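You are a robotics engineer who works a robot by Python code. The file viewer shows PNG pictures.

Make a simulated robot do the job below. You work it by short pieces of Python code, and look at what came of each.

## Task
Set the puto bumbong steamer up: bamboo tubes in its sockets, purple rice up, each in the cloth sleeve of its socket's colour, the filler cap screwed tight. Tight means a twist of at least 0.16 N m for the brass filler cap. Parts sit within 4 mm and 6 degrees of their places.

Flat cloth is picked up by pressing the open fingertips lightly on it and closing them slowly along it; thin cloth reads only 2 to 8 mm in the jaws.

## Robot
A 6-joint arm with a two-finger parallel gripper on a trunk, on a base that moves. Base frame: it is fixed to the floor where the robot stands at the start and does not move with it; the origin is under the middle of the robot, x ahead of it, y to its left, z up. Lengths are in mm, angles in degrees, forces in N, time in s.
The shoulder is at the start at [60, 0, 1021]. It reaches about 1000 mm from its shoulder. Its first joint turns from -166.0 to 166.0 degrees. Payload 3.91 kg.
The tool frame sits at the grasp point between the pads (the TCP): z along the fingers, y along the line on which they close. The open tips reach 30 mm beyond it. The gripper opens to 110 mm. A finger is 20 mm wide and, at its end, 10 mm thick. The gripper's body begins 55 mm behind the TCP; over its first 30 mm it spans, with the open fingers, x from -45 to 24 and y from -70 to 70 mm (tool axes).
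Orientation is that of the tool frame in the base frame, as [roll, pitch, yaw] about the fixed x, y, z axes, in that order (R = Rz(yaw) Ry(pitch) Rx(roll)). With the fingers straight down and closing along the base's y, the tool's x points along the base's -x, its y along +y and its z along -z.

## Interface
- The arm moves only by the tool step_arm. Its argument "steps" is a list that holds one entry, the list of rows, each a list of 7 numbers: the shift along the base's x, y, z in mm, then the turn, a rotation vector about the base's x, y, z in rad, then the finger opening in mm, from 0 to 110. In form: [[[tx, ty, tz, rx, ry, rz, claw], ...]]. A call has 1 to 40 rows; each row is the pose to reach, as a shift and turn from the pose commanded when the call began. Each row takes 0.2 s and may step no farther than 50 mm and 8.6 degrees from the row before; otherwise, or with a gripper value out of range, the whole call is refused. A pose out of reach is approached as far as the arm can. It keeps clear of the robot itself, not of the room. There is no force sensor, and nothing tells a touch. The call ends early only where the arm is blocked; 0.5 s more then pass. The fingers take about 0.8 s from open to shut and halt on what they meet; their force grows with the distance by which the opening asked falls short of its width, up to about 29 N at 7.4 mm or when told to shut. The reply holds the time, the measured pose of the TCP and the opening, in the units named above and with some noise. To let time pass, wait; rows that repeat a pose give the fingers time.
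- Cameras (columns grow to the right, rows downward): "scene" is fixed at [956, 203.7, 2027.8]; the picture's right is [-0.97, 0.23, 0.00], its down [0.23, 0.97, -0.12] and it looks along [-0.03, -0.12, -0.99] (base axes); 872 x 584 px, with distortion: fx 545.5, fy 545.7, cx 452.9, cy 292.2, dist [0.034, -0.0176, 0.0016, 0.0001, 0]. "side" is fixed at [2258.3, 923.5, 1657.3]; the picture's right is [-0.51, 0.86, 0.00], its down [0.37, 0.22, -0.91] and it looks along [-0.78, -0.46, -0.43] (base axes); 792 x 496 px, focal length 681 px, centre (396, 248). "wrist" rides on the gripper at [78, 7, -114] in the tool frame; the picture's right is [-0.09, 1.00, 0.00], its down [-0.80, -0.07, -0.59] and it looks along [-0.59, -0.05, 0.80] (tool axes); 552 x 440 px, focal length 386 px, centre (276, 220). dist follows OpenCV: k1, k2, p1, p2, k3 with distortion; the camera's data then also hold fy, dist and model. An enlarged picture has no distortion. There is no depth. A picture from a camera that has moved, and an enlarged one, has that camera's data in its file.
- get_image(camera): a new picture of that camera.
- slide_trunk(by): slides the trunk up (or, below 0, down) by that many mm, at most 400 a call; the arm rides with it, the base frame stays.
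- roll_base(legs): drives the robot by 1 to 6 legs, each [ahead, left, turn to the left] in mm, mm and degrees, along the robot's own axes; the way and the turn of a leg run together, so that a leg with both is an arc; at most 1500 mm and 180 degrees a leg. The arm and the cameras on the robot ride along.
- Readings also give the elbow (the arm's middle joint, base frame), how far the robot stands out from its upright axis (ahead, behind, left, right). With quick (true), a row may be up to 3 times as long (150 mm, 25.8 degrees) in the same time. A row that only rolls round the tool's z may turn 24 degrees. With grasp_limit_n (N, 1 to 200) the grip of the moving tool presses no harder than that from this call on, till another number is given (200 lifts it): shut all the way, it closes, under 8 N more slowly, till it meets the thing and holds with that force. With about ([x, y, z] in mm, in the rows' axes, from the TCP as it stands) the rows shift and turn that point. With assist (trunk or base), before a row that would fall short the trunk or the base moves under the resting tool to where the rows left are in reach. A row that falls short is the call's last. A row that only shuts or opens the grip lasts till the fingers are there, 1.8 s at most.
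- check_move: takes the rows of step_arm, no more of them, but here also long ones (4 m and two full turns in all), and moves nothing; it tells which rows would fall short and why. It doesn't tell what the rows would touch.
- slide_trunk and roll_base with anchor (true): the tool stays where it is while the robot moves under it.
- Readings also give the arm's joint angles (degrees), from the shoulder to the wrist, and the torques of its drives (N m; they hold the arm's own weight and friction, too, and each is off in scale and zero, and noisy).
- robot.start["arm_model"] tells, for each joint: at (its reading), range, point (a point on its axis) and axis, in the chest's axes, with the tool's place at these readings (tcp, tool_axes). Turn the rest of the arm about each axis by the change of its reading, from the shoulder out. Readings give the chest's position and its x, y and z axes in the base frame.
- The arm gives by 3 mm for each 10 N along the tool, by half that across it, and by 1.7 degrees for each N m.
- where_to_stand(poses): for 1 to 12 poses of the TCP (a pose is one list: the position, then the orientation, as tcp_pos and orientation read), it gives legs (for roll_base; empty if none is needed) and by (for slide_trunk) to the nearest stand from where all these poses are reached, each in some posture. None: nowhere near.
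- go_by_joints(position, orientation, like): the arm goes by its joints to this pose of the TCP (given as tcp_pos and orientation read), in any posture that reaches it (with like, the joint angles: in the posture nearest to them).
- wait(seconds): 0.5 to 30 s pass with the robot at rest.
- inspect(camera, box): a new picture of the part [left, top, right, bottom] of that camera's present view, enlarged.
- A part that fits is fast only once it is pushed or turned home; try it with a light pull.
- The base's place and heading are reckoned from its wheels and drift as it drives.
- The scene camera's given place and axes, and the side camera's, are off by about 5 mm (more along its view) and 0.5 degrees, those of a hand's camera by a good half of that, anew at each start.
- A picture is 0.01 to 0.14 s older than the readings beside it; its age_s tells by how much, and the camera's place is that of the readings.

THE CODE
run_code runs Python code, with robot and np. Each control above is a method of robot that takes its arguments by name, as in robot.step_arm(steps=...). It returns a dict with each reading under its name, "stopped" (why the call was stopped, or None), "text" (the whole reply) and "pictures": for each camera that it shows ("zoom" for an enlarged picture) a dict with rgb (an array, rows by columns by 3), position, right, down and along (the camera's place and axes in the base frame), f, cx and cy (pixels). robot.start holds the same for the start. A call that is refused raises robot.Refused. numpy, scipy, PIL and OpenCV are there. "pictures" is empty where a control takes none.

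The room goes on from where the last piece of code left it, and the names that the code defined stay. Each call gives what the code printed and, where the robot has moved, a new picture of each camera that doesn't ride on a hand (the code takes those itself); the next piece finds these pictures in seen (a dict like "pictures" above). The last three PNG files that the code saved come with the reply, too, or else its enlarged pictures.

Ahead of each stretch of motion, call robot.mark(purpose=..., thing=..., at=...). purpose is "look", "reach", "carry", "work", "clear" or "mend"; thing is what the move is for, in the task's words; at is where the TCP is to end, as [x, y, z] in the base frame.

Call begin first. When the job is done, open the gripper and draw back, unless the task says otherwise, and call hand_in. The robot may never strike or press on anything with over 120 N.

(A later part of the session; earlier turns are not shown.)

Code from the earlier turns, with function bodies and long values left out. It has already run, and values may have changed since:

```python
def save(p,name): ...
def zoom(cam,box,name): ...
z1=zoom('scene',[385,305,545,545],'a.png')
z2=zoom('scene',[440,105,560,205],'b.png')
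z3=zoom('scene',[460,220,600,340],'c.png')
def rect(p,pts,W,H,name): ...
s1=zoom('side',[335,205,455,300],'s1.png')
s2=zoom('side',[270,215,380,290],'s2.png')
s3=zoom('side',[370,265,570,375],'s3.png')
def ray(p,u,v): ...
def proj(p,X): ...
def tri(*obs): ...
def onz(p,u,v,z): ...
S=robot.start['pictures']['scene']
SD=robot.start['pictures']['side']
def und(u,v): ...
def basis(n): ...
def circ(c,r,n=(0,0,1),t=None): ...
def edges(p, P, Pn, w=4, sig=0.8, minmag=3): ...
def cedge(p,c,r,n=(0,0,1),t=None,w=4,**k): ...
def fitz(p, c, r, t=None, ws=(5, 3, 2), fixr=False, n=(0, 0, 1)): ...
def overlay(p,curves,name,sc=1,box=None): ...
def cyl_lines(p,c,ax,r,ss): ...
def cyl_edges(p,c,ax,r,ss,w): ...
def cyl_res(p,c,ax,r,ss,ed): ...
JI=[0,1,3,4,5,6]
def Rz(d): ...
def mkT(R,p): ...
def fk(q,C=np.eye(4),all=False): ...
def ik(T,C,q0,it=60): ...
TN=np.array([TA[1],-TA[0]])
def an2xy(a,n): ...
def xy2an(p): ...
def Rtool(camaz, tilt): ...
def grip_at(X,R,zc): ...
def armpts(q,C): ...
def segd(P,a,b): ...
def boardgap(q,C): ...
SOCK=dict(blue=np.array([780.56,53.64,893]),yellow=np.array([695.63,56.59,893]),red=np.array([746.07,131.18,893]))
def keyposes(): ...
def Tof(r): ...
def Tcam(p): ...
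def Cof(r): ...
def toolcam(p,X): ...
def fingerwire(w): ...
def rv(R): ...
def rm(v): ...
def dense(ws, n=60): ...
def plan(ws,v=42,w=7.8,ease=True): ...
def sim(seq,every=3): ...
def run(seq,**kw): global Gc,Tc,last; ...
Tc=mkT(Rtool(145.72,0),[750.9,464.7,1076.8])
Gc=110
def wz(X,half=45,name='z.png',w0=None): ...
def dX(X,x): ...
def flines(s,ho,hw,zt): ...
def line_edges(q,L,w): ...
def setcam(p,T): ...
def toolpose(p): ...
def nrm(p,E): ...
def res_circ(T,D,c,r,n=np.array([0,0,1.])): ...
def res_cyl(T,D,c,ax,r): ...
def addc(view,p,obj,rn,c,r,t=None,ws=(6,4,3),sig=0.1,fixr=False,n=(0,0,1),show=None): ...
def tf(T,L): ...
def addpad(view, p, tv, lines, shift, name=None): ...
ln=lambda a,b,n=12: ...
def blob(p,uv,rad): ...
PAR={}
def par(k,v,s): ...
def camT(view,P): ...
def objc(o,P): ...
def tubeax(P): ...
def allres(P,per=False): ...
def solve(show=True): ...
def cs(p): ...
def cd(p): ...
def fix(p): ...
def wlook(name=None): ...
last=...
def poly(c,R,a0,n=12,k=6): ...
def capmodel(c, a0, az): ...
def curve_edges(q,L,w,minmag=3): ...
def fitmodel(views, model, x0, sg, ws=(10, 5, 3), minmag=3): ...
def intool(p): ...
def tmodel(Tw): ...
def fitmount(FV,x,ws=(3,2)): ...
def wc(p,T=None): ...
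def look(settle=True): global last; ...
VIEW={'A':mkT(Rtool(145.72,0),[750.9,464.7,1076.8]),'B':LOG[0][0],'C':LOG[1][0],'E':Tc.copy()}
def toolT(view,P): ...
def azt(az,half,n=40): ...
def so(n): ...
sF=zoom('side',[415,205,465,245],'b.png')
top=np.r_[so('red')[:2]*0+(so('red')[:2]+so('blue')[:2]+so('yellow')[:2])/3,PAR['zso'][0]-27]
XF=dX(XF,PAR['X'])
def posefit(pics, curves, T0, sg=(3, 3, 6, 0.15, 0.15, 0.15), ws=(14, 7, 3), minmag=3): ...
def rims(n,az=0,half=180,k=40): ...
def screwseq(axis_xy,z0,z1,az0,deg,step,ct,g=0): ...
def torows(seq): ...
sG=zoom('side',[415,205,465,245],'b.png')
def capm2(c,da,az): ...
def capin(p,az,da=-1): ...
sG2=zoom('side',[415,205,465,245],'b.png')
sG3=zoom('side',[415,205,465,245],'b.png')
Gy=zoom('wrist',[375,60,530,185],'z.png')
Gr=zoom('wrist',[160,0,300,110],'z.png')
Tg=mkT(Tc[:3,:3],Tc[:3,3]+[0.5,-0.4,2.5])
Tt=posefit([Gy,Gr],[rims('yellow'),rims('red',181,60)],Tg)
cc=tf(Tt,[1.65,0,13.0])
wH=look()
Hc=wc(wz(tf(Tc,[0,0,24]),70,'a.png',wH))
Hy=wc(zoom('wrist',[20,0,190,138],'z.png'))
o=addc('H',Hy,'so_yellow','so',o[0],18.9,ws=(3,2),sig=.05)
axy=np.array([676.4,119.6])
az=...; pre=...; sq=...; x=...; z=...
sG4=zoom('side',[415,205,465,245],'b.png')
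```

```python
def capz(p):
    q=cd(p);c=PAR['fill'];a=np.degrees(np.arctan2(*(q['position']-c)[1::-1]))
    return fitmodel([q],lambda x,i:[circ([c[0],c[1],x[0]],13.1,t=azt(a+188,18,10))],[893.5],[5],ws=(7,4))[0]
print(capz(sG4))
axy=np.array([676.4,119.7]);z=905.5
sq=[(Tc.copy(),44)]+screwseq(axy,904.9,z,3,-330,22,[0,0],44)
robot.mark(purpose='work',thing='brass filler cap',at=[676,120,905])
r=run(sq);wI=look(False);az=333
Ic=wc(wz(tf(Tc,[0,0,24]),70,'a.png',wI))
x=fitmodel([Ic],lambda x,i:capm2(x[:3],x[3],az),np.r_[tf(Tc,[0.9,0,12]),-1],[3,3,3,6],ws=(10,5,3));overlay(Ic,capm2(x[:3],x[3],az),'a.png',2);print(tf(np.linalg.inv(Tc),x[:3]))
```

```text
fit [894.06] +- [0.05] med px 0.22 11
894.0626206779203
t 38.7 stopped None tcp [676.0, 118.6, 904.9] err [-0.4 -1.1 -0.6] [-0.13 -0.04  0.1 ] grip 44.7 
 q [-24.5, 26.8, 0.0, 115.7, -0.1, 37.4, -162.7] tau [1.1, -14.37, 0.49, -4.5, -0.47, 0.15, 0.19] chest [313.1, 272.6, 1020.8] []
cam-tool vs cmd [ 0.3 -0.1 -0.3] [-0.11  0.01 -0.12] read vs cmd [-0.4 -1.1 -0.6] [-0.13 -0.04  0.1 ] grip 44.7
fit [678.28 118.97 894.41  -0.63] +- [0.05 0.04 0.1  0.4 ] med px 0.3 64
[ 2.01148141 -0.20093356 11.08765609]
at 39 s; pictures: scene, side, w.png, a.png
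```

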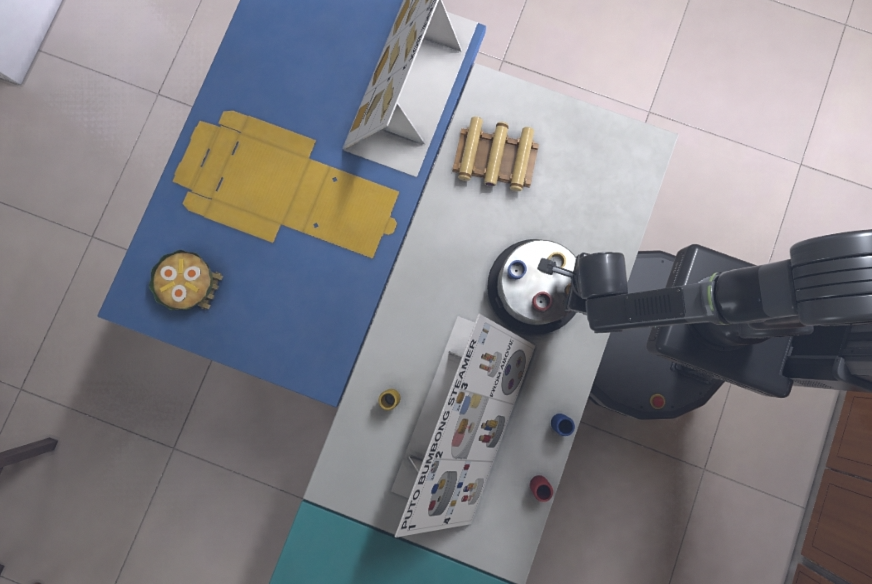

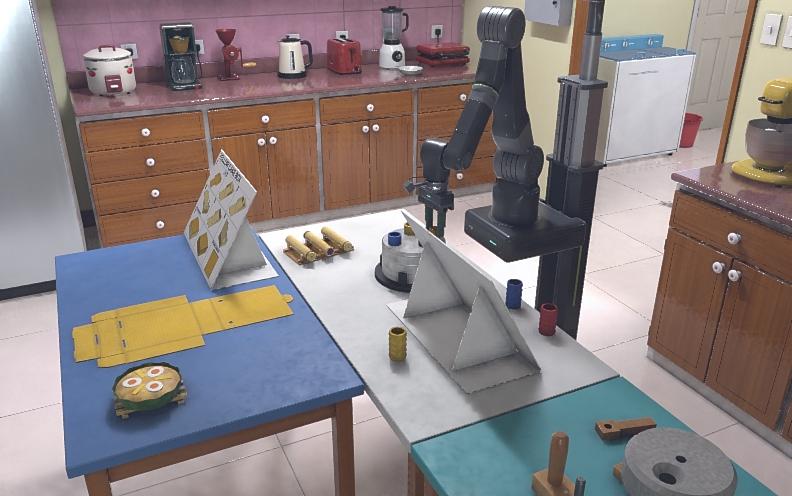

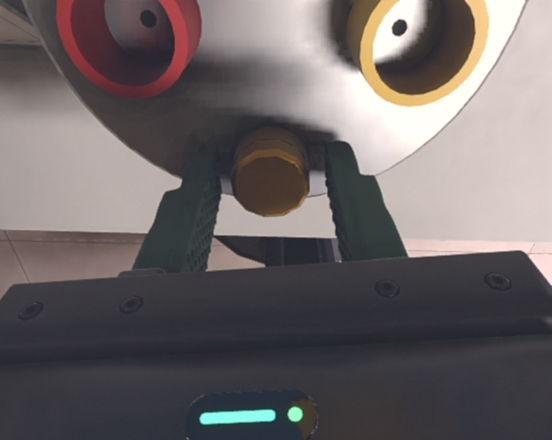

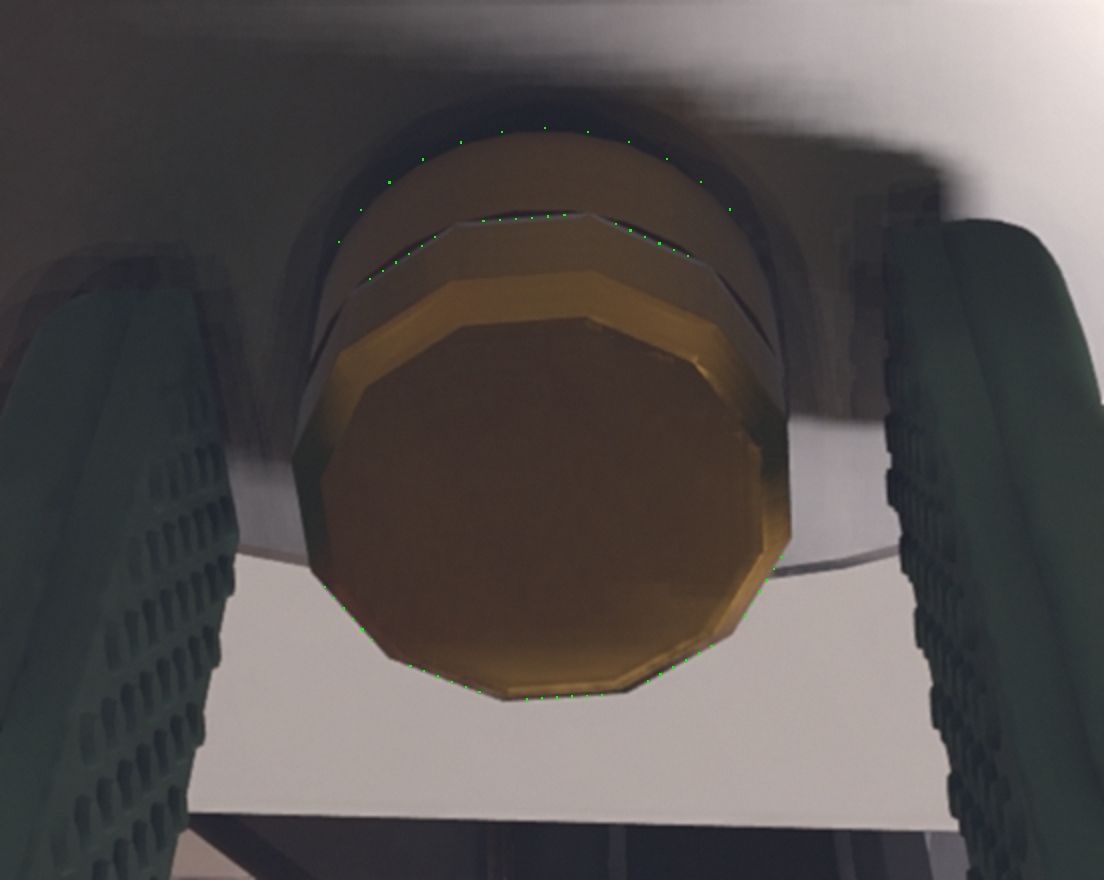

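```python
def capin(p,az,da=-1,c0=(1.4,0,11.3)):
    q=wc(p);x=fitmodel([q],lambda x,i:capm2(x[:3],x[3],az),np.r_[tf(Tc,c0),da],[3,3,1,6],ws=(9,5,3))
    print('cap in tool',tf(np.linalg.inv(Tc),x[:3]).round(2),'flats vs hand',round(x[3],1));overlay(q,capm2(x[:3],x[3],az),'a.png',2);return x
axy=np.array([677.0,119.6]);z=905.5
pre=[(mkT(Rtool(az,0),np.r_[axy,z]),44),(mkT(Rtool(az,0),np.r_[axy,z]),0)]
for k,deg in enumerate((75,75,45,45,45,45)):
    sq=pre+screwseq(axy,z,z-deg/360*2,az,deg,15,[0,0]);pre=[];az-=deg;z-=deg/360*2
    r=run(sq);wG=look(False);Gc_=wc(wz(tf(Tc,[0,0,26]),70,'a.png',wG));x=capin(Gc_,az)
    if abs(x[3])>4 or abs(r['joint torques'][6]-0.13)>0.1 or r['stopped']:break
sG5=zoom('side',[415,205,465,245],'b.png');print(az,capz(sG5))
```

```text
t 41.4 stopped None tcp [674.8, 118.4, 904.1] err [-2.2 -1.2 -1. ] [-0.06  0.22 -0.1 ] grip 30.4 
 q [-24.4, 27.0, 0.0, 115.6, 0.0, 37.6, -87.7] tau [0.36, -16.06, 0.44, -5.98, -0.75, -0.46, 0.18] chest [313.0, 272.5, 1020.8] []
cam-tool vs cmd [-1.8 -1.   0.5] [-0.03  0.16 -0.27] read vs cmd [-2.2 -1.2 -1. ] [-0.06  0.22 -0.1 ] grip 30.4
fit [676.84 118.78 894.69  -0.08] +- [0.04 0.08 0.13 0.53] med px 0.46 59
cap in tool [ 0.83 -0.02 10.39] flats vs hand -0.1
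t 42.7 stopped None tcp [675.7, 119.8, 904.8] err [-1.3  0.2  0.1] [0.08 0.3  0.1 ] grip 30.4 
 q [-24.4, 27.1, 0.0, 115.6, 0.0, 37.6, -13.0] tau [0.53, -14.61, 0.43, -7.0, -0.65, -0.9, 0.07] chest [312.7, 272.7, 1020.9] []
cam-tool vs cmd [-2.6 -0.1  0.9] [ 0.16  0.27 -0.08] read vs cmd [-1.3  0.2  0.1] [0.08 0.3  0.1 ] grip 30.4
fit [676.68 119.58 892.98  -0.21] +- [0.06 0.03 0.12 0.47] med px 0.3 62
cap in tool [ 0.32 -0.   11.68] flats vs hand -0.2
t 43.6 stopped None tcp [676.0, 120.2, 904.7] err [-1.   0.6  0.3] [0.26 0.44 0.1 ] grip 30.4 
 q [-24.3, 27.1, 0.0, 115.4, 0.4, 37.8, 31.6] tau [1.78, -15.85, 0.37, -7.04, -1.08, -1.08, 0.12] chest [313.0, 272.9, 1020.8] []
cam-tool vs cmd [-2.8 -0.7  0.4] [ 0.29  0.4  -0.07] read vs cmd [-1.   0.6  0.3] [0.26 0.44 0.1 ] grip 30.4
fit [676.49 120.04 893.5   -0.73] +- [0.04 0.04 0.09 0.41] med px 0.29 64
cap in tool [ 0.68 -0.01 10.92] flats vs hand -0.7
t 44.6 stopped None tcp [676.2, 119.6, 903.9] err [-0.8  0.  -0.3] [ 0.09  0.2  -0.1 ] grip 30.4 
 q [-24.4, 27.1, 0.0, 115.5, 0.3, 37.6, 77.0] tau [1.73, -15.12, 0.56, -6.28, -0.78, -0.34, 0.09] chest [313.2, 272.8, 1020.8] []
cam-tool vs cmd [-1.6  0.9 -0.9] [ 0.24  0.21 -0.15] read vs cmd [-0.8  0.  -0.3] [ 0.09  0.2  -0.1 ] grip 30.4
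fit [676.97 120.43 893.54  -0.57] +- [0.02 0.06 0.1  0.42] med px 0.28 59
cap in tool [ 0.83  0.01 10.62] flats vs hand -0.6
t 45.5 stopped None tcp [676.7, 119.4, 903.7] err [-0.3 -0.2 -0.2] [ 0.28  0.16 -0.1 ] grip 30.4 
 q [-24.4, 27.2, 0.0, 115.5, 0.3, 37.5, 122.0] tau [0.99, -14.09, 0.42, -5.6, -0.97, -0.44, 0.11] chest [313.0, 272.9, 1020.9] []
cam-tool vs cmd [-0.5 -0.1  0.3] [ 0.23  0.07 -0.24] read vs cmd [-0.3 -0.2 -0.2] [ 0.28  0.16 -0.1 ] grip 30.4
fit [677.46 120.18 893.14  -0.44] +- [0.04 0.04 0.09 0.41] med px 0.23 57
cap in tool [ 0.73 -0.04 10.78] flats vs hand -0.4
t 46.5 stopped None tcp [675.4, 119.3, 903.1] err [-1.6 -0.3 -0.6] [0.2  0.01 0.1 ] grip 30.4 
 q [-24.4, 27.1, 0.0, 115.6, 0.4, 37.2, 166.7] tau [1.15, -14.46, 0.24, -3.64, -0.23, 0.36, 0.1] chest [313.3, 272.5, 1020.9] []
cam-tool vs cmd [-0.5 -0.2  0.1] [ 0.15 -0.03  0.06] read vs cmd [-1.6 -0.3 -0.6] [0.2  0.01 0.1 ] grip 30.4
fit [677.68 119.65 892.81  -0.62] +- [0.06 0.02 0.09 0.4 ] med px 0.28 63
cap in tool [ 0.68 -0.01 10.86] flats vs hand -0.6
fit [892.62] +- [0.05] med px 0.28 11
3 892.6216211653436
at 47 s; pictures: scene, side, w.png, a.png, b.png
```

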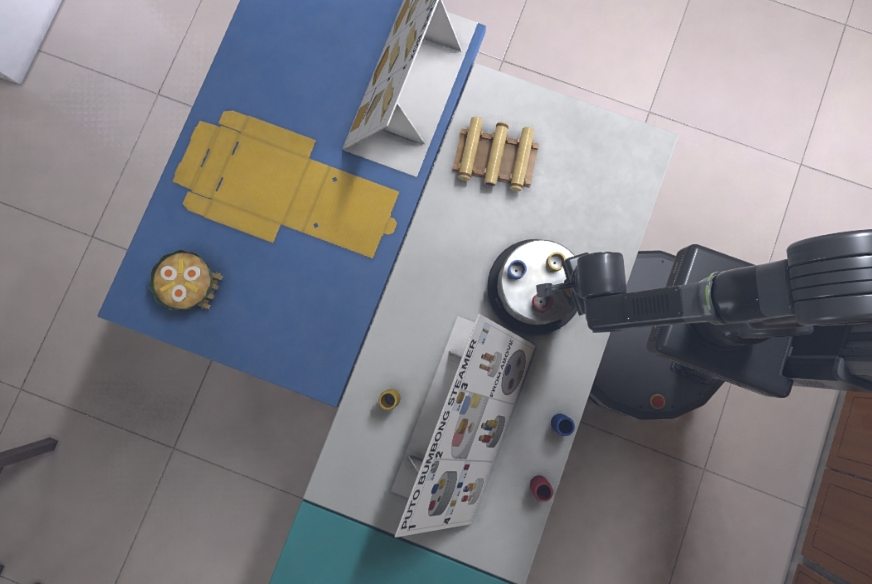

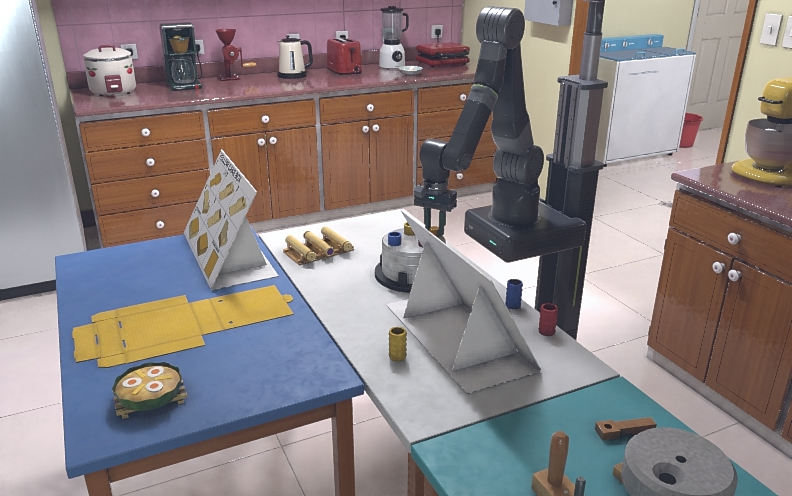

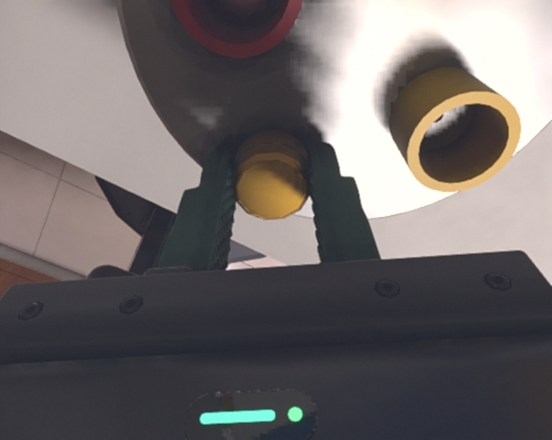

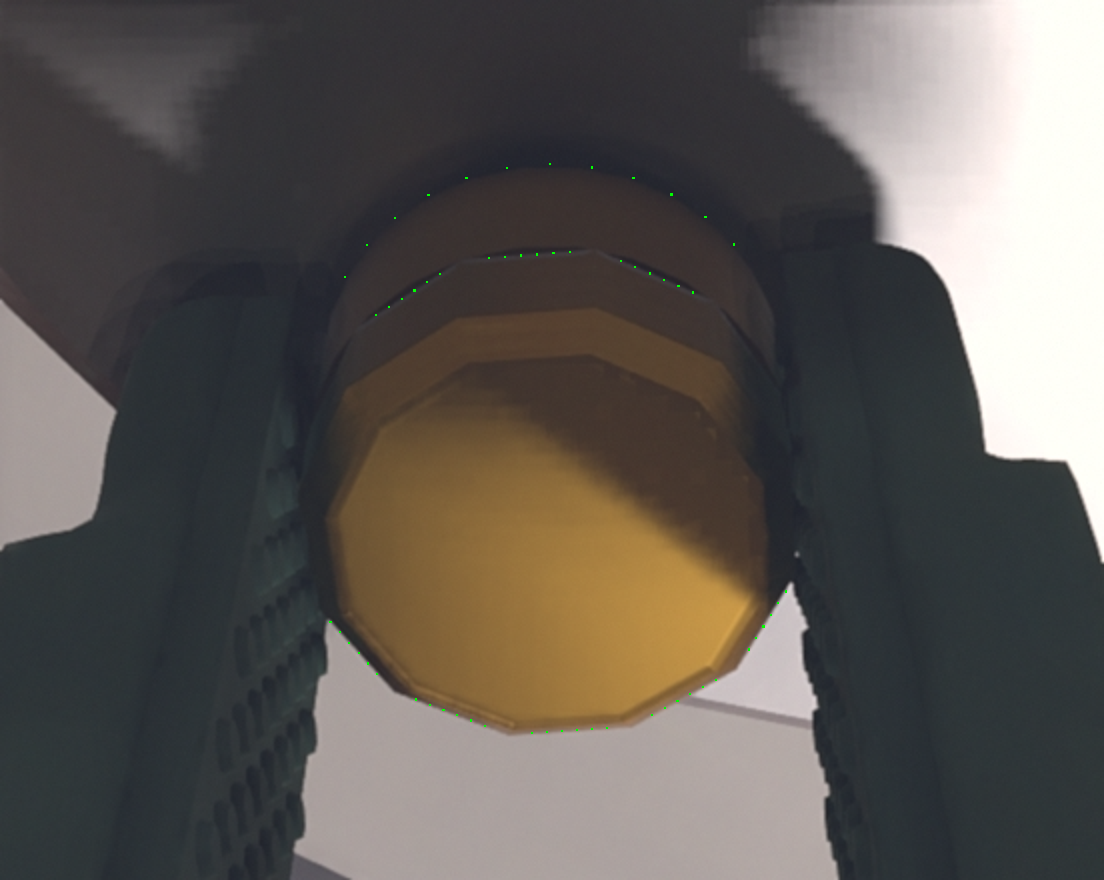

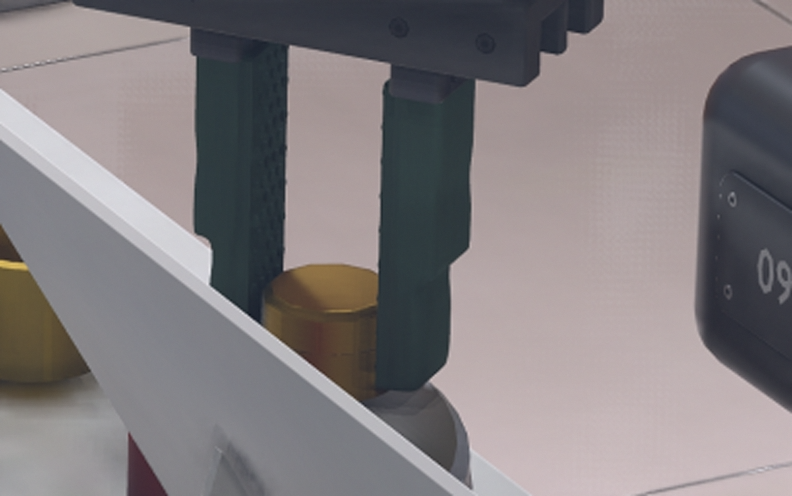

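```python
axy=np.array([676.4,119.7]);z=904.5
sq=[(Tc.copy(),44)]+screwseq(axy,903.7,z,3,-300,23,[0,0],44);az=303
pre=sq+[(sq[-1][0],44),(sq[-1][0],0)]
robot.mark(purpose='work',thing='brass filler cap',at=[676,120,904])
r=run(pre)
for k,deg in enumerate((75,45,45,45,45,45)):
    sq=screwseq(axy,z,z-deg/360*2,az,deg,15,[0,0]);az-=deg;z-=deg/360*2
    r=run(sq);wG=look(False);Gc_=wc(wz(tf(Tc,[0,0,26]),70,'a.png',wG));x=capin(Gc_,az,c0=(1,0,11.8))
    if abs(x[3])>4 or abs(r['joint torques'][6]-0.13)>0.1 or r['stopped']:break
sG6=zoom('side',[415,205,465,245],'b.png');print(az,capz(sG6))
```

```text
t 51.4 stopped None tcp [675.5, 118.7, 905.1] err [-0.9 -1.   0.6] [0.08 0.05 0.  ] grip 30.4 
 q [-24.4, 27.0, 0.0, 115.8, 0.0, 37.2, -132.9] tau [1.36, -14.59, 0.48, -4.16, -0.84, 0.26, 0.14] chest [313.5, 272.8, 1020.8] []
t 52.9 stopped None tcp [675.7, 118.6, 904.7] err [-0.7 -1.1  0.6] [0.35 0.09 0.  ] grip 30.4 
 q [-24.4, 27.1, 0.0, 115.6, 0.2, 37.4, -58.0] tau [1.61, -15.48, 0.46, -5.29, -0.95, -0.3, 0.11] chest [313.2, 272.8, 1020.8] []
cam-tool vs cmd [0.3 0.4 0.8] [ 0.18  0.13 -0.21] read vs cmd [-0.7 -1.1  0.6] [0.35 0.09 0.  ] grip 30.4
fit [675.25 118.61 892.81  -0.86] +- [0.07 0.1  0.24 0.64] med px 0.6 57
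cap in tool [ 1.58  0.13 11.27] flats vs hand -0.9
t 53.9 stopped None tcp [676.2, 117.9, 904.2] err [-0.2 -1.8  0.4] [ 0.11 -0.09  0.  ] grip 30.4 
 q [-24.4, 27.1, 0.0, 115.7, 0.1, 37.2, -12.9] tau [0.71, -13.68, 0.38, -3.41, -0.24, 0.39, 0.06] chest [313.3, 272.5, 1020.9] []
cam-tool vs cmd [-1.1 -0.9  1. ] [ 0.07  0.1  -0.17] read vs cmd [-0.2 -1.8  0.4] [ 0.11 -0.09  0.  ] grip 30.4
fit [675.3  119.59 891.46   0.01] +- [0.07 0.03 0.13 0.49] med px 0.38 60
cap in tool [ 1.1  -0.05 12.37] flats vs hand 0.0
t 55.0 stopped None tcp [676.1, 117.8, 904.1] err [-0.3 -1.9  0.5] [-0.   0.   0.2] grip 30.4 
 q [-24.4, 27.1, 0.0, 115.8, 0.2, 37.0, 31.8] tau [0.65, -13.76, 0.57, -3.13, -0.11, 0.53, 0.34] chest [313.3, 272.4, 1020.9] []
cam-tool vs cmd [ 0.1 -0.4  0.7] [ 0.1  -0.11  0.07] read vs cmd [-0.3 -1.9  0.5] [-0.   0.   0.2] grip 30.4
fit [675.28 120.67 892.06  -0.62] +- [0.04 0.05 0.1  0.43] med px 0.32 64
cap in tool [ 1.48 -0.02 11.53] flats vs hand -0.6
fit [893.5] +- [5.] med px 0.0 1
138 893.5
at 55 s; pictures: scene, side, w.png, a.png, b.png
```

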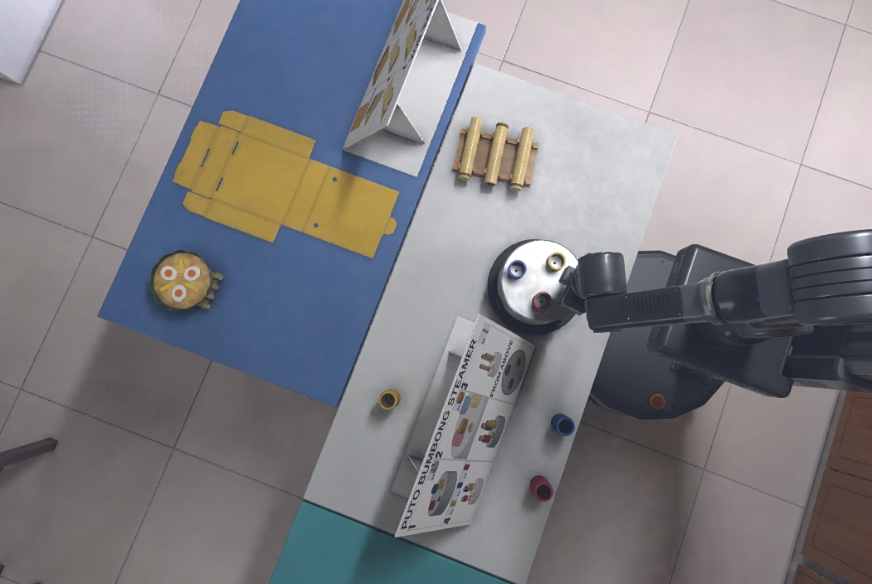

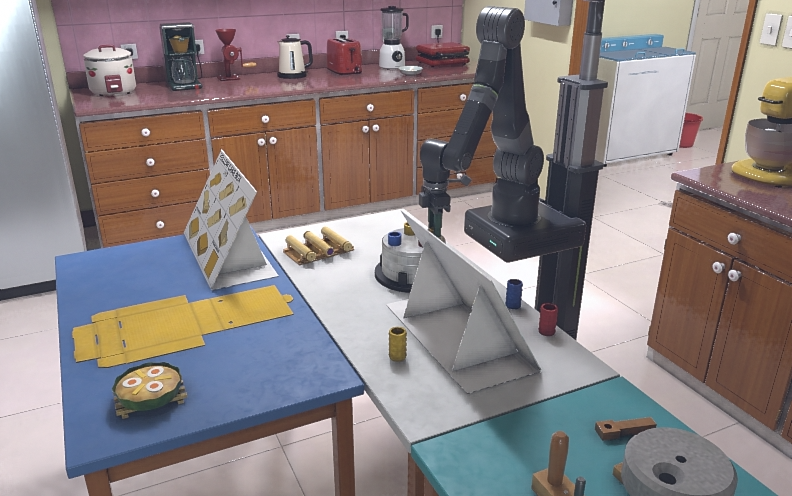

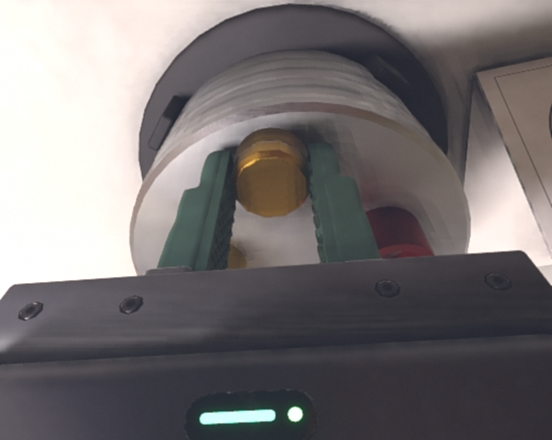

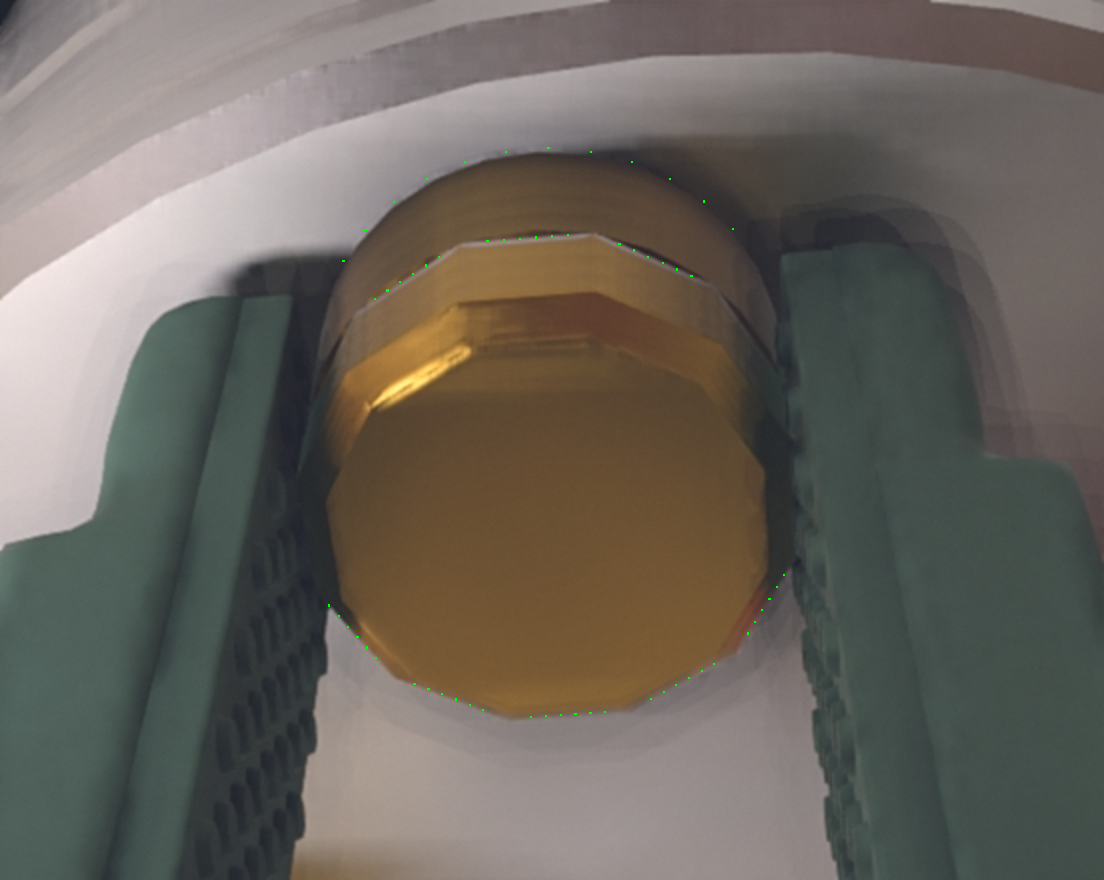

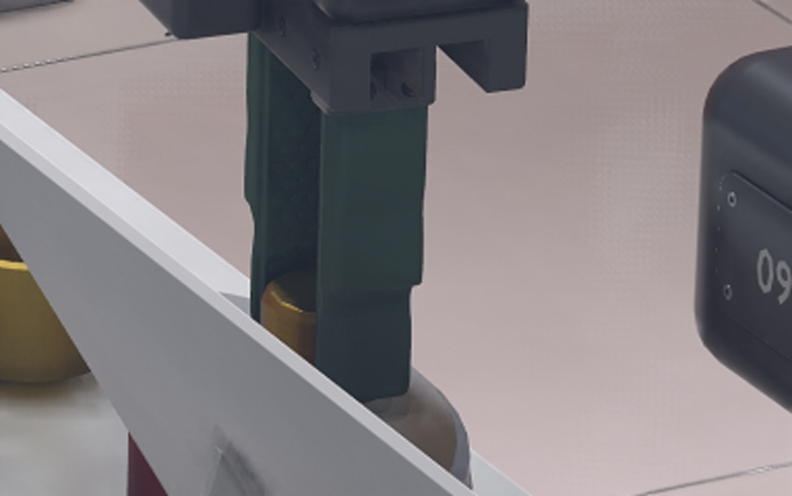

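```python
sq=screwseq(axy,z,z,az,7,3.5,[0,0]);az-=7
r=run(sq);wG=look(True);print(last['joint torques']);Gc_=wc(wz(tf(Tc,[0,0,26]),70,'a.png',wG));x=capin(Gc_,az,c0=(1.4,0,11.6))
z3b=zoom('scene',[460,220,600,340],'b.png')
for n in ('blue','yellow'):print(fitz(cs(z3b),so(n),15.07,ws=(5,3),t=azt(0,100)),so(n))
```

```text
t 55.7 stopped None tcp [676.0, 117.9, 904.0] err [-0.4 -1.8  0.4] [ 0.07 -0.08  0.3 ] grip 30.4 
 q [-24.4, 27.0, 0.0, 115.8, 0.1, 37.0, 38.7] tau [0.57, -14.03, 0.33, -2.9, -0.07, 0.36, 0.39] chest [313.3, 272.5, 1020.8] []
cam-tool vs cmd [-0.9  0.5 -0.1] [ 0.04 -0.24  0.19] read vs cmd [-0.4 -1.8  0.4] [ 0.07 -0.08  0.3 ] grip 30.4
[0.78, -13.72, 0.41, -3.3, -0.01, 0.45, 0.39]
fit [675.48 120.76 892.22   0.04] +- [0.04 0.05 0.09 0.41] med px 0.23 62
cap in tool [ 1.4   0.   11.37] flats vs hand 0.0
(array([781.04,  49.02, 897.17]), np.float64(15.07), 0.07, 40) [781.3052028   48.88682021 897.1706972 ]
(array([696.28,  51.88, 897.17]), np.float64(15.02), 0.06, 40) [696.53360685  52.02034825 897.1706972 ]
at 56 s; pictures: scene, side, w.png, a.png, b.png
```

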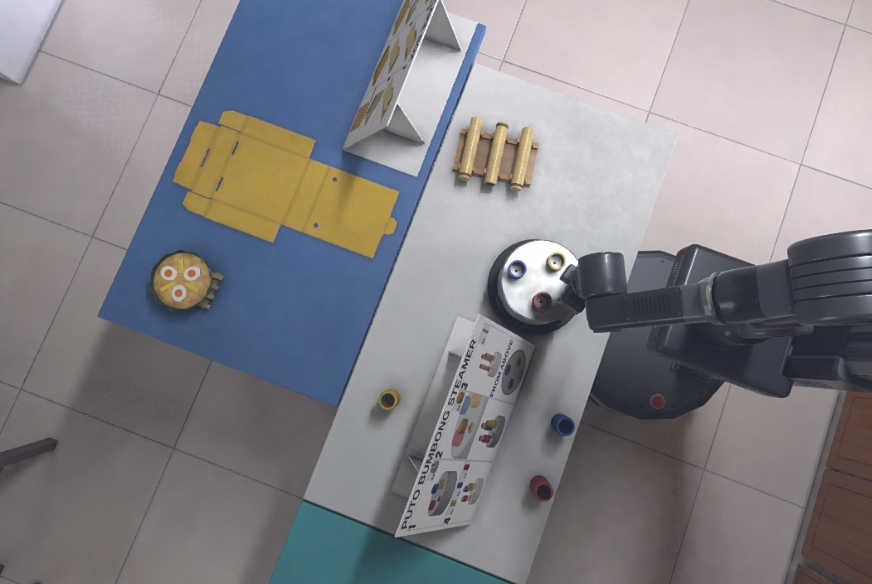

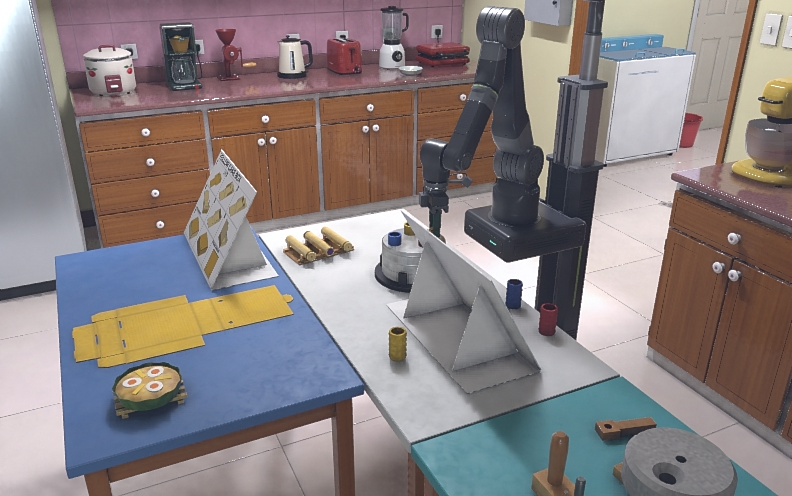

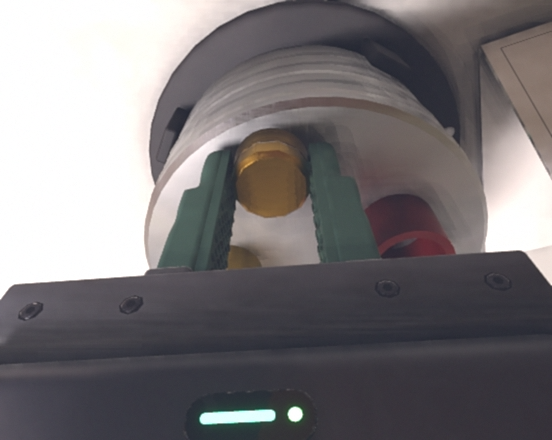

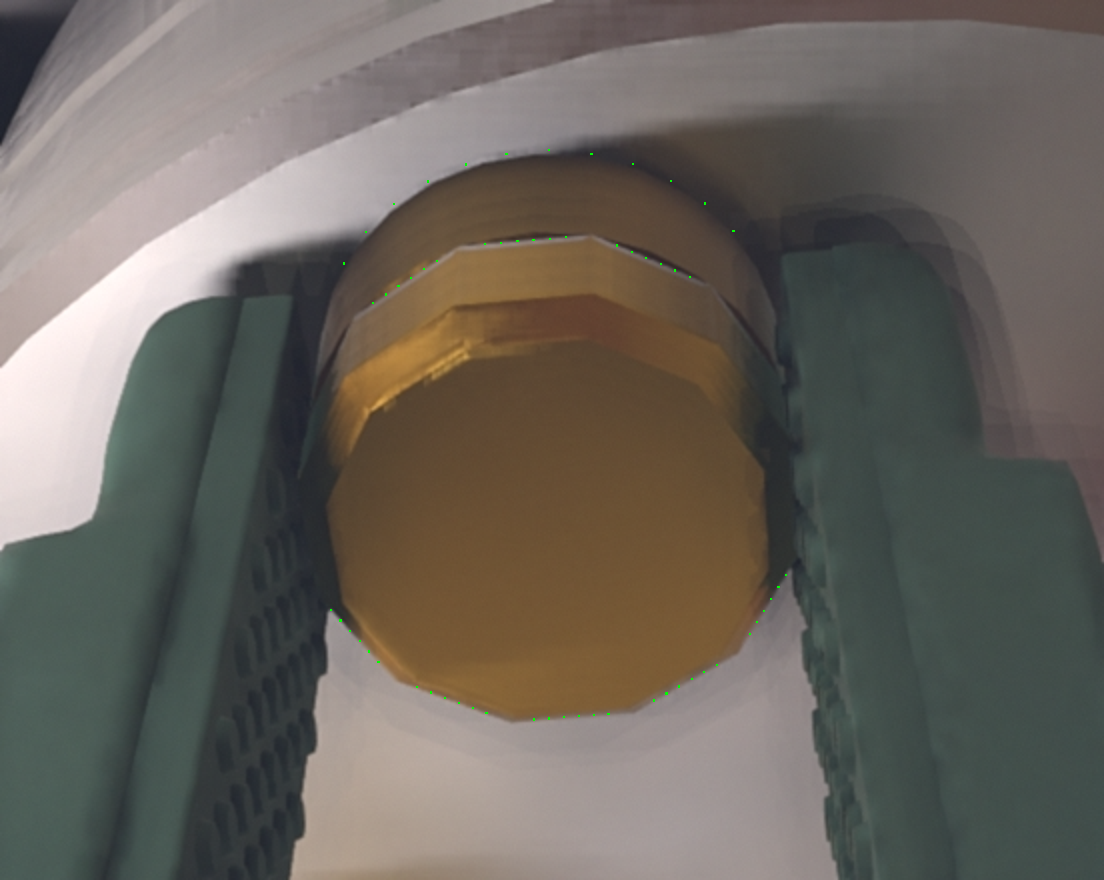

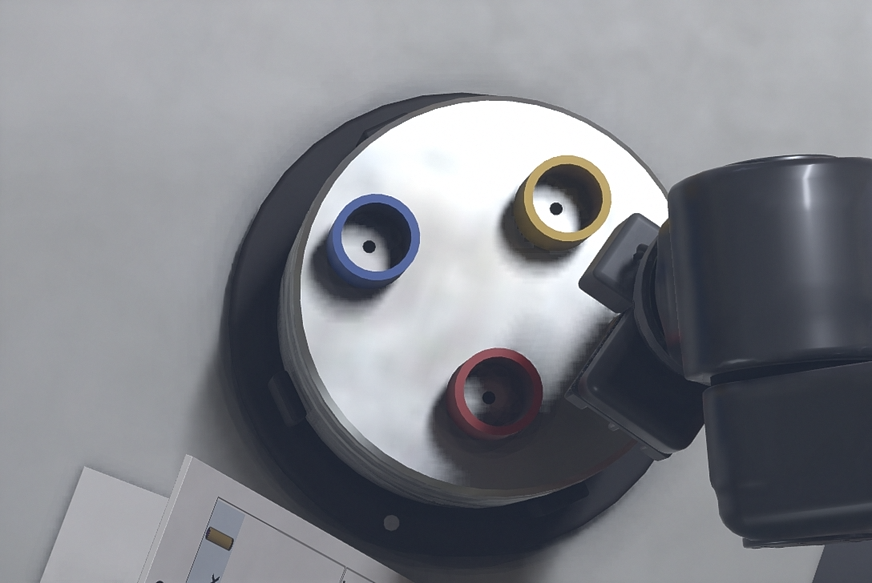

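```python
par('X',[-0.7,0,0,0,0,0],[.35,.2,.4,.07,.07,.07]);solve()
XF=dX(XF,PAR['X']);par('X',np.zeros(6),[.3,.2,.3,.06,.06,.06]);print(XF.round(4))
tax=tubeax(PAR);ZT=PAR['ztu'][0];tlat=np.cross([0,0,1],tax)
E1=objc('t1',PAR);E3=objc('t3',PAR);Em=(E1+E3)/2;E2=objc('t2',PAR);E2=E2-tax*((E2-Em)@tax);TEND=dict(t1=E1,t2=E2,t3=E3);print(TEND)
def rel(X,E):return np.array([(X-E)@tax,(X-E)@tlat,X[2]-ZT]).round(1)
print('post near t2',rel(tri((cs(z2),350,377),(cd(s2),366,229))[0],E2),'post far',rel(tri((cs(z2),395,167),(cd(s2),274,162))[0],E2))
print('plate corner',rel(tri((cs(z2),157,383),(cd(s2),223,323))[0],E1),'bar corner',rel(tri((cs(z2),161,369),(cd(s2),221,303))[0],E1))
for n,uv in dict(t1=(300,67),t2=(450,98),t3=(600,129)).items():print(n,rel(onz(cs(z2),*uv,ZT+13.6),TEND[n]))
print('other board',tri((cs(S),*und(344,149)),(cd(SD),211,290)),tri((cs(S),*und(416,176)),(cd(SD),278,276)),onz(cs(S),*und(478,24),762))
# clearance model
def boxpts(x,y,z,st=7):
    g=[np.linspace(a,b,max(2,int(abs(b-a)/st)+1)) for a,b in (x,y,z)];P=np.stack(np.meshgrid(*g),-1).reshape(-1,3)
    k=np.zeros(len(P),bool)
    for i,(a,b) in enumerate((x,y,z)):k|=np.isclose(P[:,i],a)|np.isclose(P[:,i],b)
    return P[k]
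BODY=np.concatenate([boxpts((-24,24),(-62,62),(-100,-55)),boxpts((-46,-24),(-16,16),(-95,-55)),boxpts((62,112),(-10,26),(-148,-100)),boxpts((-40,40),(-40,40),(-245,-100),10)])
def handpts(g):
    F=[boxpts((-10,10),(s*g/2,s*(g/2+10)),(5,30),5) for s in (1,-1)]+[boxpts((-11,11),(s*g/2,s*(g/2+16)),(-55,5),6) for s in (1,-1)]
    return np.concatenate(F)
def dcyl(P,c,r,z0,z1):
    dr=np.linalg.norm(P[:,:2]-c[:2],axis=1)-r;dz=np.maximum(z0-P[:,2],P[:,2]-z1)
    return np.where((dr<0)&(dz<0),np.maximum(dr,dz),np.hypot(np.maximum(dr,0),np.maximum(dz,0))).min()
from scipy.spatial import cKDTree
bt0=tri((cs(z1),472,22),(cd(s1),432,22))[0];bt1=tri((cs(z1),266,562),(cd(s3),481,94))[0];bb1=tri((cs(z1),450,533),(cd(s3),678,445))[0];bb0=bb1+bt0-bt1
BP=np.array([bt0+u*(bt1-bt0)+v*(bb0-bt0) for u in np.linspace(0,1,85) for v in np.linspace(0,1,61)])
bn=np.r_[TN,0]
SUP=[]
for a_,b_,c_ in (((265,3),(133,239),(368,186)),((436,110),(327,449),(585,376))):
    f1=onz(cd(s3),*b_,764);f2=onz(cd(s3),*c_,764);tp=f2+(bt0-bb0)*0.9
    SUP+=[f1+u*(tp-f1)+v*(1-u)*(f2-f1) for u in np.linspace(0,1,45) for v in np.linspace(0,1,15)];print('support',xy2an(f1).round(),xy2an(f2).round())
BT=cKDTree(np.concatenate([BP,SUP]))
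STC=np.r_[onz(cs(z3),497,294,870)[:2],0];print(STC,bt0,bt1,bb1)
STAND={};RACK=['t1','t2','t3'];ONTABLE=['yellow','blue','red']
def clear(P,skip=()):
    d={'table':P[:,2].min()-761,'steamer':dcyl(P,STC,87,761,870),'stand':dcyl(P,STC,112,761,778),'cap':dcyl(P,PAR['fill'],16,870,893),'board':BT.query(P)[0].min()}
    for n in SOCK:
        d['so_'+n]=dcyl(P,so(n),19,870,897.3)
        if n in STAND:
            d['tube_'+n]=dcyl(P,so(n),14.7,870,1021)
            if STAND[n]>1:d['sleeved_'+n]=dcyl(P,so(n),21,897,968)
    for n in ONTABLE:d['sl_'+n]=dcyl(P,objc('sl_'+n,PAR),21,761,831)
    for n in RACK:d[n]=segd(P,TEND[n]+7*tax,TEND[n]+143*tax)-14.6
    d={k:v for k,v in d.items() if k not in skip};k=min(d,key=d.get);return k,round(float(d[k]))
def sim(seq,every=2,held=None,skip=(),hskip=(),g=None):
    q=np.array(last['joint angles']);C=Cof(last)
    for i,(T,gg) in enumerate(seq):
        q2,e=ik(T,C,q);dq=abs(q2-q).max();q=q2
        if i%every==0 or i==len(seq)-1 or e>1:
            print(i,T[:3,3].round(0),round(gg),q[JI].round(0),'dq',round(dq),'e',round(e,1),'arm-board',boardgap(q,C)[:2],'body',clear(tf(T,BODY)),'fing',clear(tf(T,handpts(g or gg)),skip),'held',clear(tf(T,held),hskip) if held is not None else '')
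    return q
AZT=np.degrees(np.arctan2(-tax[1],-tax[0]));print(AZT)
R2=Rtool(AZT,-45);G2=grip_at(E2+60*tax,R2,16.5);PRE2=G2@mkT(np.eye(3),[0,0,-55])
lift=mkT(Tc[:3,:3],Tc[:3,3]+[0,0,45])
Gc0=Gc;Gc=46
seq=plan([(lift,46),(mkT(Rtool(95,-20),[735,-40,955]),46),(PRE2,46)]);Gc=Gc0;seq=[(Tc.copy(),46)]+seq
sim(seq+[(G2,46)],skip=('cap',))
```

```text
scene [-4.99 -8.96  5.22  0.21 -0.29 -0.07] +- [1.99 1.1  1.57 0.05 0.1  0.07]
side [ 2.37 -1.37  1.62  0.01  0.14  0.  ] +- [2.49 2.38 1.58 0.04 0.03 0.07]
X [-0.18 -0.04 -0.13  0.02  0.03 -0.02] +- [0.29 0.17 0.25 0.05 0.05 0.06]
so_blue [781.17  48.99] +- [0.29 0.32]
sl_blue [755.43 396.88] +- [0.5  0.49]
so_yellow [696.37  52.1 ] +- [0.28 0.3 ]
sl_yellow [1115.32  254.54] +- [0.66 0.6 ]
so_red [746.78 126.55] +- [0.28 0.29]
sl_red [835.51 516.61] +- [0.64 0.64]
zso [896.98] +- [0.37]
zsl [830.03] +- [0.47]
ztu [788.23] +- [0.46]
ang [244.44] +- [0.08]
si [15.07] +- [0.02]
so [18.92] +- [0.03]
li [15.27] +- [0.02]
tr [14.58] +- [0.03]
t1 [ 834.48 -201.47] +- [0.46 0.56]
t2 [ 779.58 -172.69] +- [12.96 27.08]
t3 [ 722.72 -148.02] +- [0.4  0.49]
vB [-1.09  0.5  -0.41  0.16 -0.13  0.01] +- [0.33 0.28 0.36 0.07 0.08 0.06]
vA [-0.3   0.   -0.07 -0.07  0.04  0.1 ] +- [0.67 0.68 0.48 0.11 0.12 0.07]
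vC [-0.22  0.16  0.1   0.01  0.01 -0.  ] +- [0.34 0.35 0.4  0.08 0.08 0.08]
vE [ 0.25 -0.28 -0.36 -0.05 -0.03 -0.03] +- [0.32 0.3  0.3  0.07 0.07 0.06]
fill [676.85 119.6  881.11] +- [0.29 0.29 0.37]
fi [8.35] +- [0.02]
cap [835.98 -55.34 781.91] +- [0.36 0.4  0.48]
vH [ 0.19  0.05  0.31 -0.01  0.    0.01] +- [0.3  0.28 0.3  0.07 0.07 0.08]
[]
[[  -0.088    -0.801    -0.5921   79.7385]
 [   0.9961   -0.0721   -0.0505    8.4364]
 [  -0.0022   -0.5942    0.8043 -115.655 ]
 [   0.        0.        0.        1.    ]]
{'t1': array([ 834.47676275, -201.47259272,  788.22593684]), 't2': array([ 778.59397721, -174.74594026,  788.22593684]), 't3': array([ 722.72008952, -148.02354401,  788.22593684])}
post near t2 [31.7 17.  -0.3] post far [122.1  17.1  -0.9]
plate corner [ 21.   32.9 -22.1] bar corner [ 24.3  31.8 -13.8]
t1 [149.5   1.3  13.6]
t2 [149.3   1.5  13.6]
t3 [149.1   1.9  13.6]
other board (array([1096.8, -350.8,  759.7]), [0.1, 0.1]) (array([ 942.2, -242.9,  762.7]), [0.7, 0.7]) [ 706.  -584.5  762. ]
support [683. 338.] [689. 166.]
support [936. 341.] [939. 167.]
[731.3  82.8   0. ] [ 888.6  132.3 1025.5] [1126.8  476.7 1023.4] [1003.7  561.8  766.3]
64.43633820592761
0 [676. 120. 904.] 46 [-25.  27. 116.  -0.  37.  40.] dq 1 e 0.0 arm-board [223, 222] body ('so_red', 61) fing ('steamer', 4) held 
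2 [677. 118. 950.] 46 [-25.  20. 114.  -2.  45.  44.] dq 4 e 0.0 arm-board [248, 246] body ('so_red', 107) fing ('so_red', 29) held 
4 [695.  72. 953.] 46 [-22.  22. 113. -12.  41.  61.] dq 8 e 0.0 arm-board [235, 235] body ('so_red', 105) fing ('so_yellow', 27) held 
6 [722.  -2. 955.] 46 [-15.  28. 107. -23.  40.  75.] dq 7 e 0.0 arm-board [204, 204] body ('so_blue', 103) fing ('so_blue', 41) held 
8 [742. -64. 951.] 46 [-12.  34. 103. -36.  41.  94.] dq 10 e 0.0 arm-board [180, 180] body ('so_blue', 100) fing ('steamer', 80) held 
10 [ 758. -119.  913.] 46 [ -9.  44.  97. -51.  44. 115.] dq 11 e 0.0 arm-board [152, 152] body ('so_blue', 38) fing ('t3', 87) held 
12 [ 772. -171.  854.] 46 [ -6.  57.  89. -61.  51. 132.] dq 8 e 0.0 arm-board [155, 156] body ('steamer', 47) fing ('t2', 26) held 
14 [ 758. -218.  800.] 46 [ -1.  65.  84. -68.  49. 138.] dq 5 e 0.0 arm-board [198, 209] body ('t1', 22) fing ('t3', 8) held
at 56 s; pictures: none, as the robot has not moved
```

```python
robot.mark(purpose='clear',thing='brass filler cap',at=lift[:3,3].round().tolist())
r=run([(Tc.copy(),46),(mkT(Tc[:3,:3],Tc[:3,3]+[0,0,15]),46)])
seq=plan([(lift,46),(mkT(Rtool(95,-20),[735,-40,958]),46),(PRE2,46)])
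robot.mark(purpose='reach',thing='bamboo tube',at=G2[:3,3].round().tolist())
r=run(seq);wJ=look()
def tubecurves(p,E,ax,ss,r=14.6):return cyl_lines(p,E,ax,r,ss)
overlay(wJ,sum([tubecurves(wJ,TEND[n],tax,np.linspace(2,148,30))+[circ(TEND[n],14.6,tax)] for n in TEND],[]),'a.png',2)
sc2=zoom('side',[415,205,465,245],'b.png');print(capz(sc2))
```

```text
t 57.3 stopped None tcp [676.0, 118.8, 917.9] err [-0.4 -0.9 -0.7] [ 0.07 -0.08  0.1 ] grip 46.7 
 q [-24.3, 24.8, 0.0, 115.1, 0.1, 40.1, 39.0] tau [0.97, -13.66, 0.49, -5.01, -0.46, -0.02, 0.11] chest [313.1, 272.5, 1020.8] []
t 60.4 stopped None tcp [773.5, -184.5, 838.4] err [-1.  -1.2 -0.4] [0.3  0.17 0.08] grip 46.7 
 q [-5.7, 60.0, 0.0, 86.1, -62.6, 52.5, 135.1] tau [0.49, -26.8, 0.51, -4.45, -0.65, 0.59, 0.05] chest [314.2, 271.9, 1019.7] []
cam-tool vs cmd [-0.5  0.   0.1] [0.28 0.14 0.1 ] read vs cmd [-0.8 -1.1 -0.5] [0.21 0.21 0.18] grip 46.7
fit [891.78] +- [0.04] med px 0.13 11
891.7805968998592
at 61 s; pictures: scene, side, w.png, a.png, b.png
```

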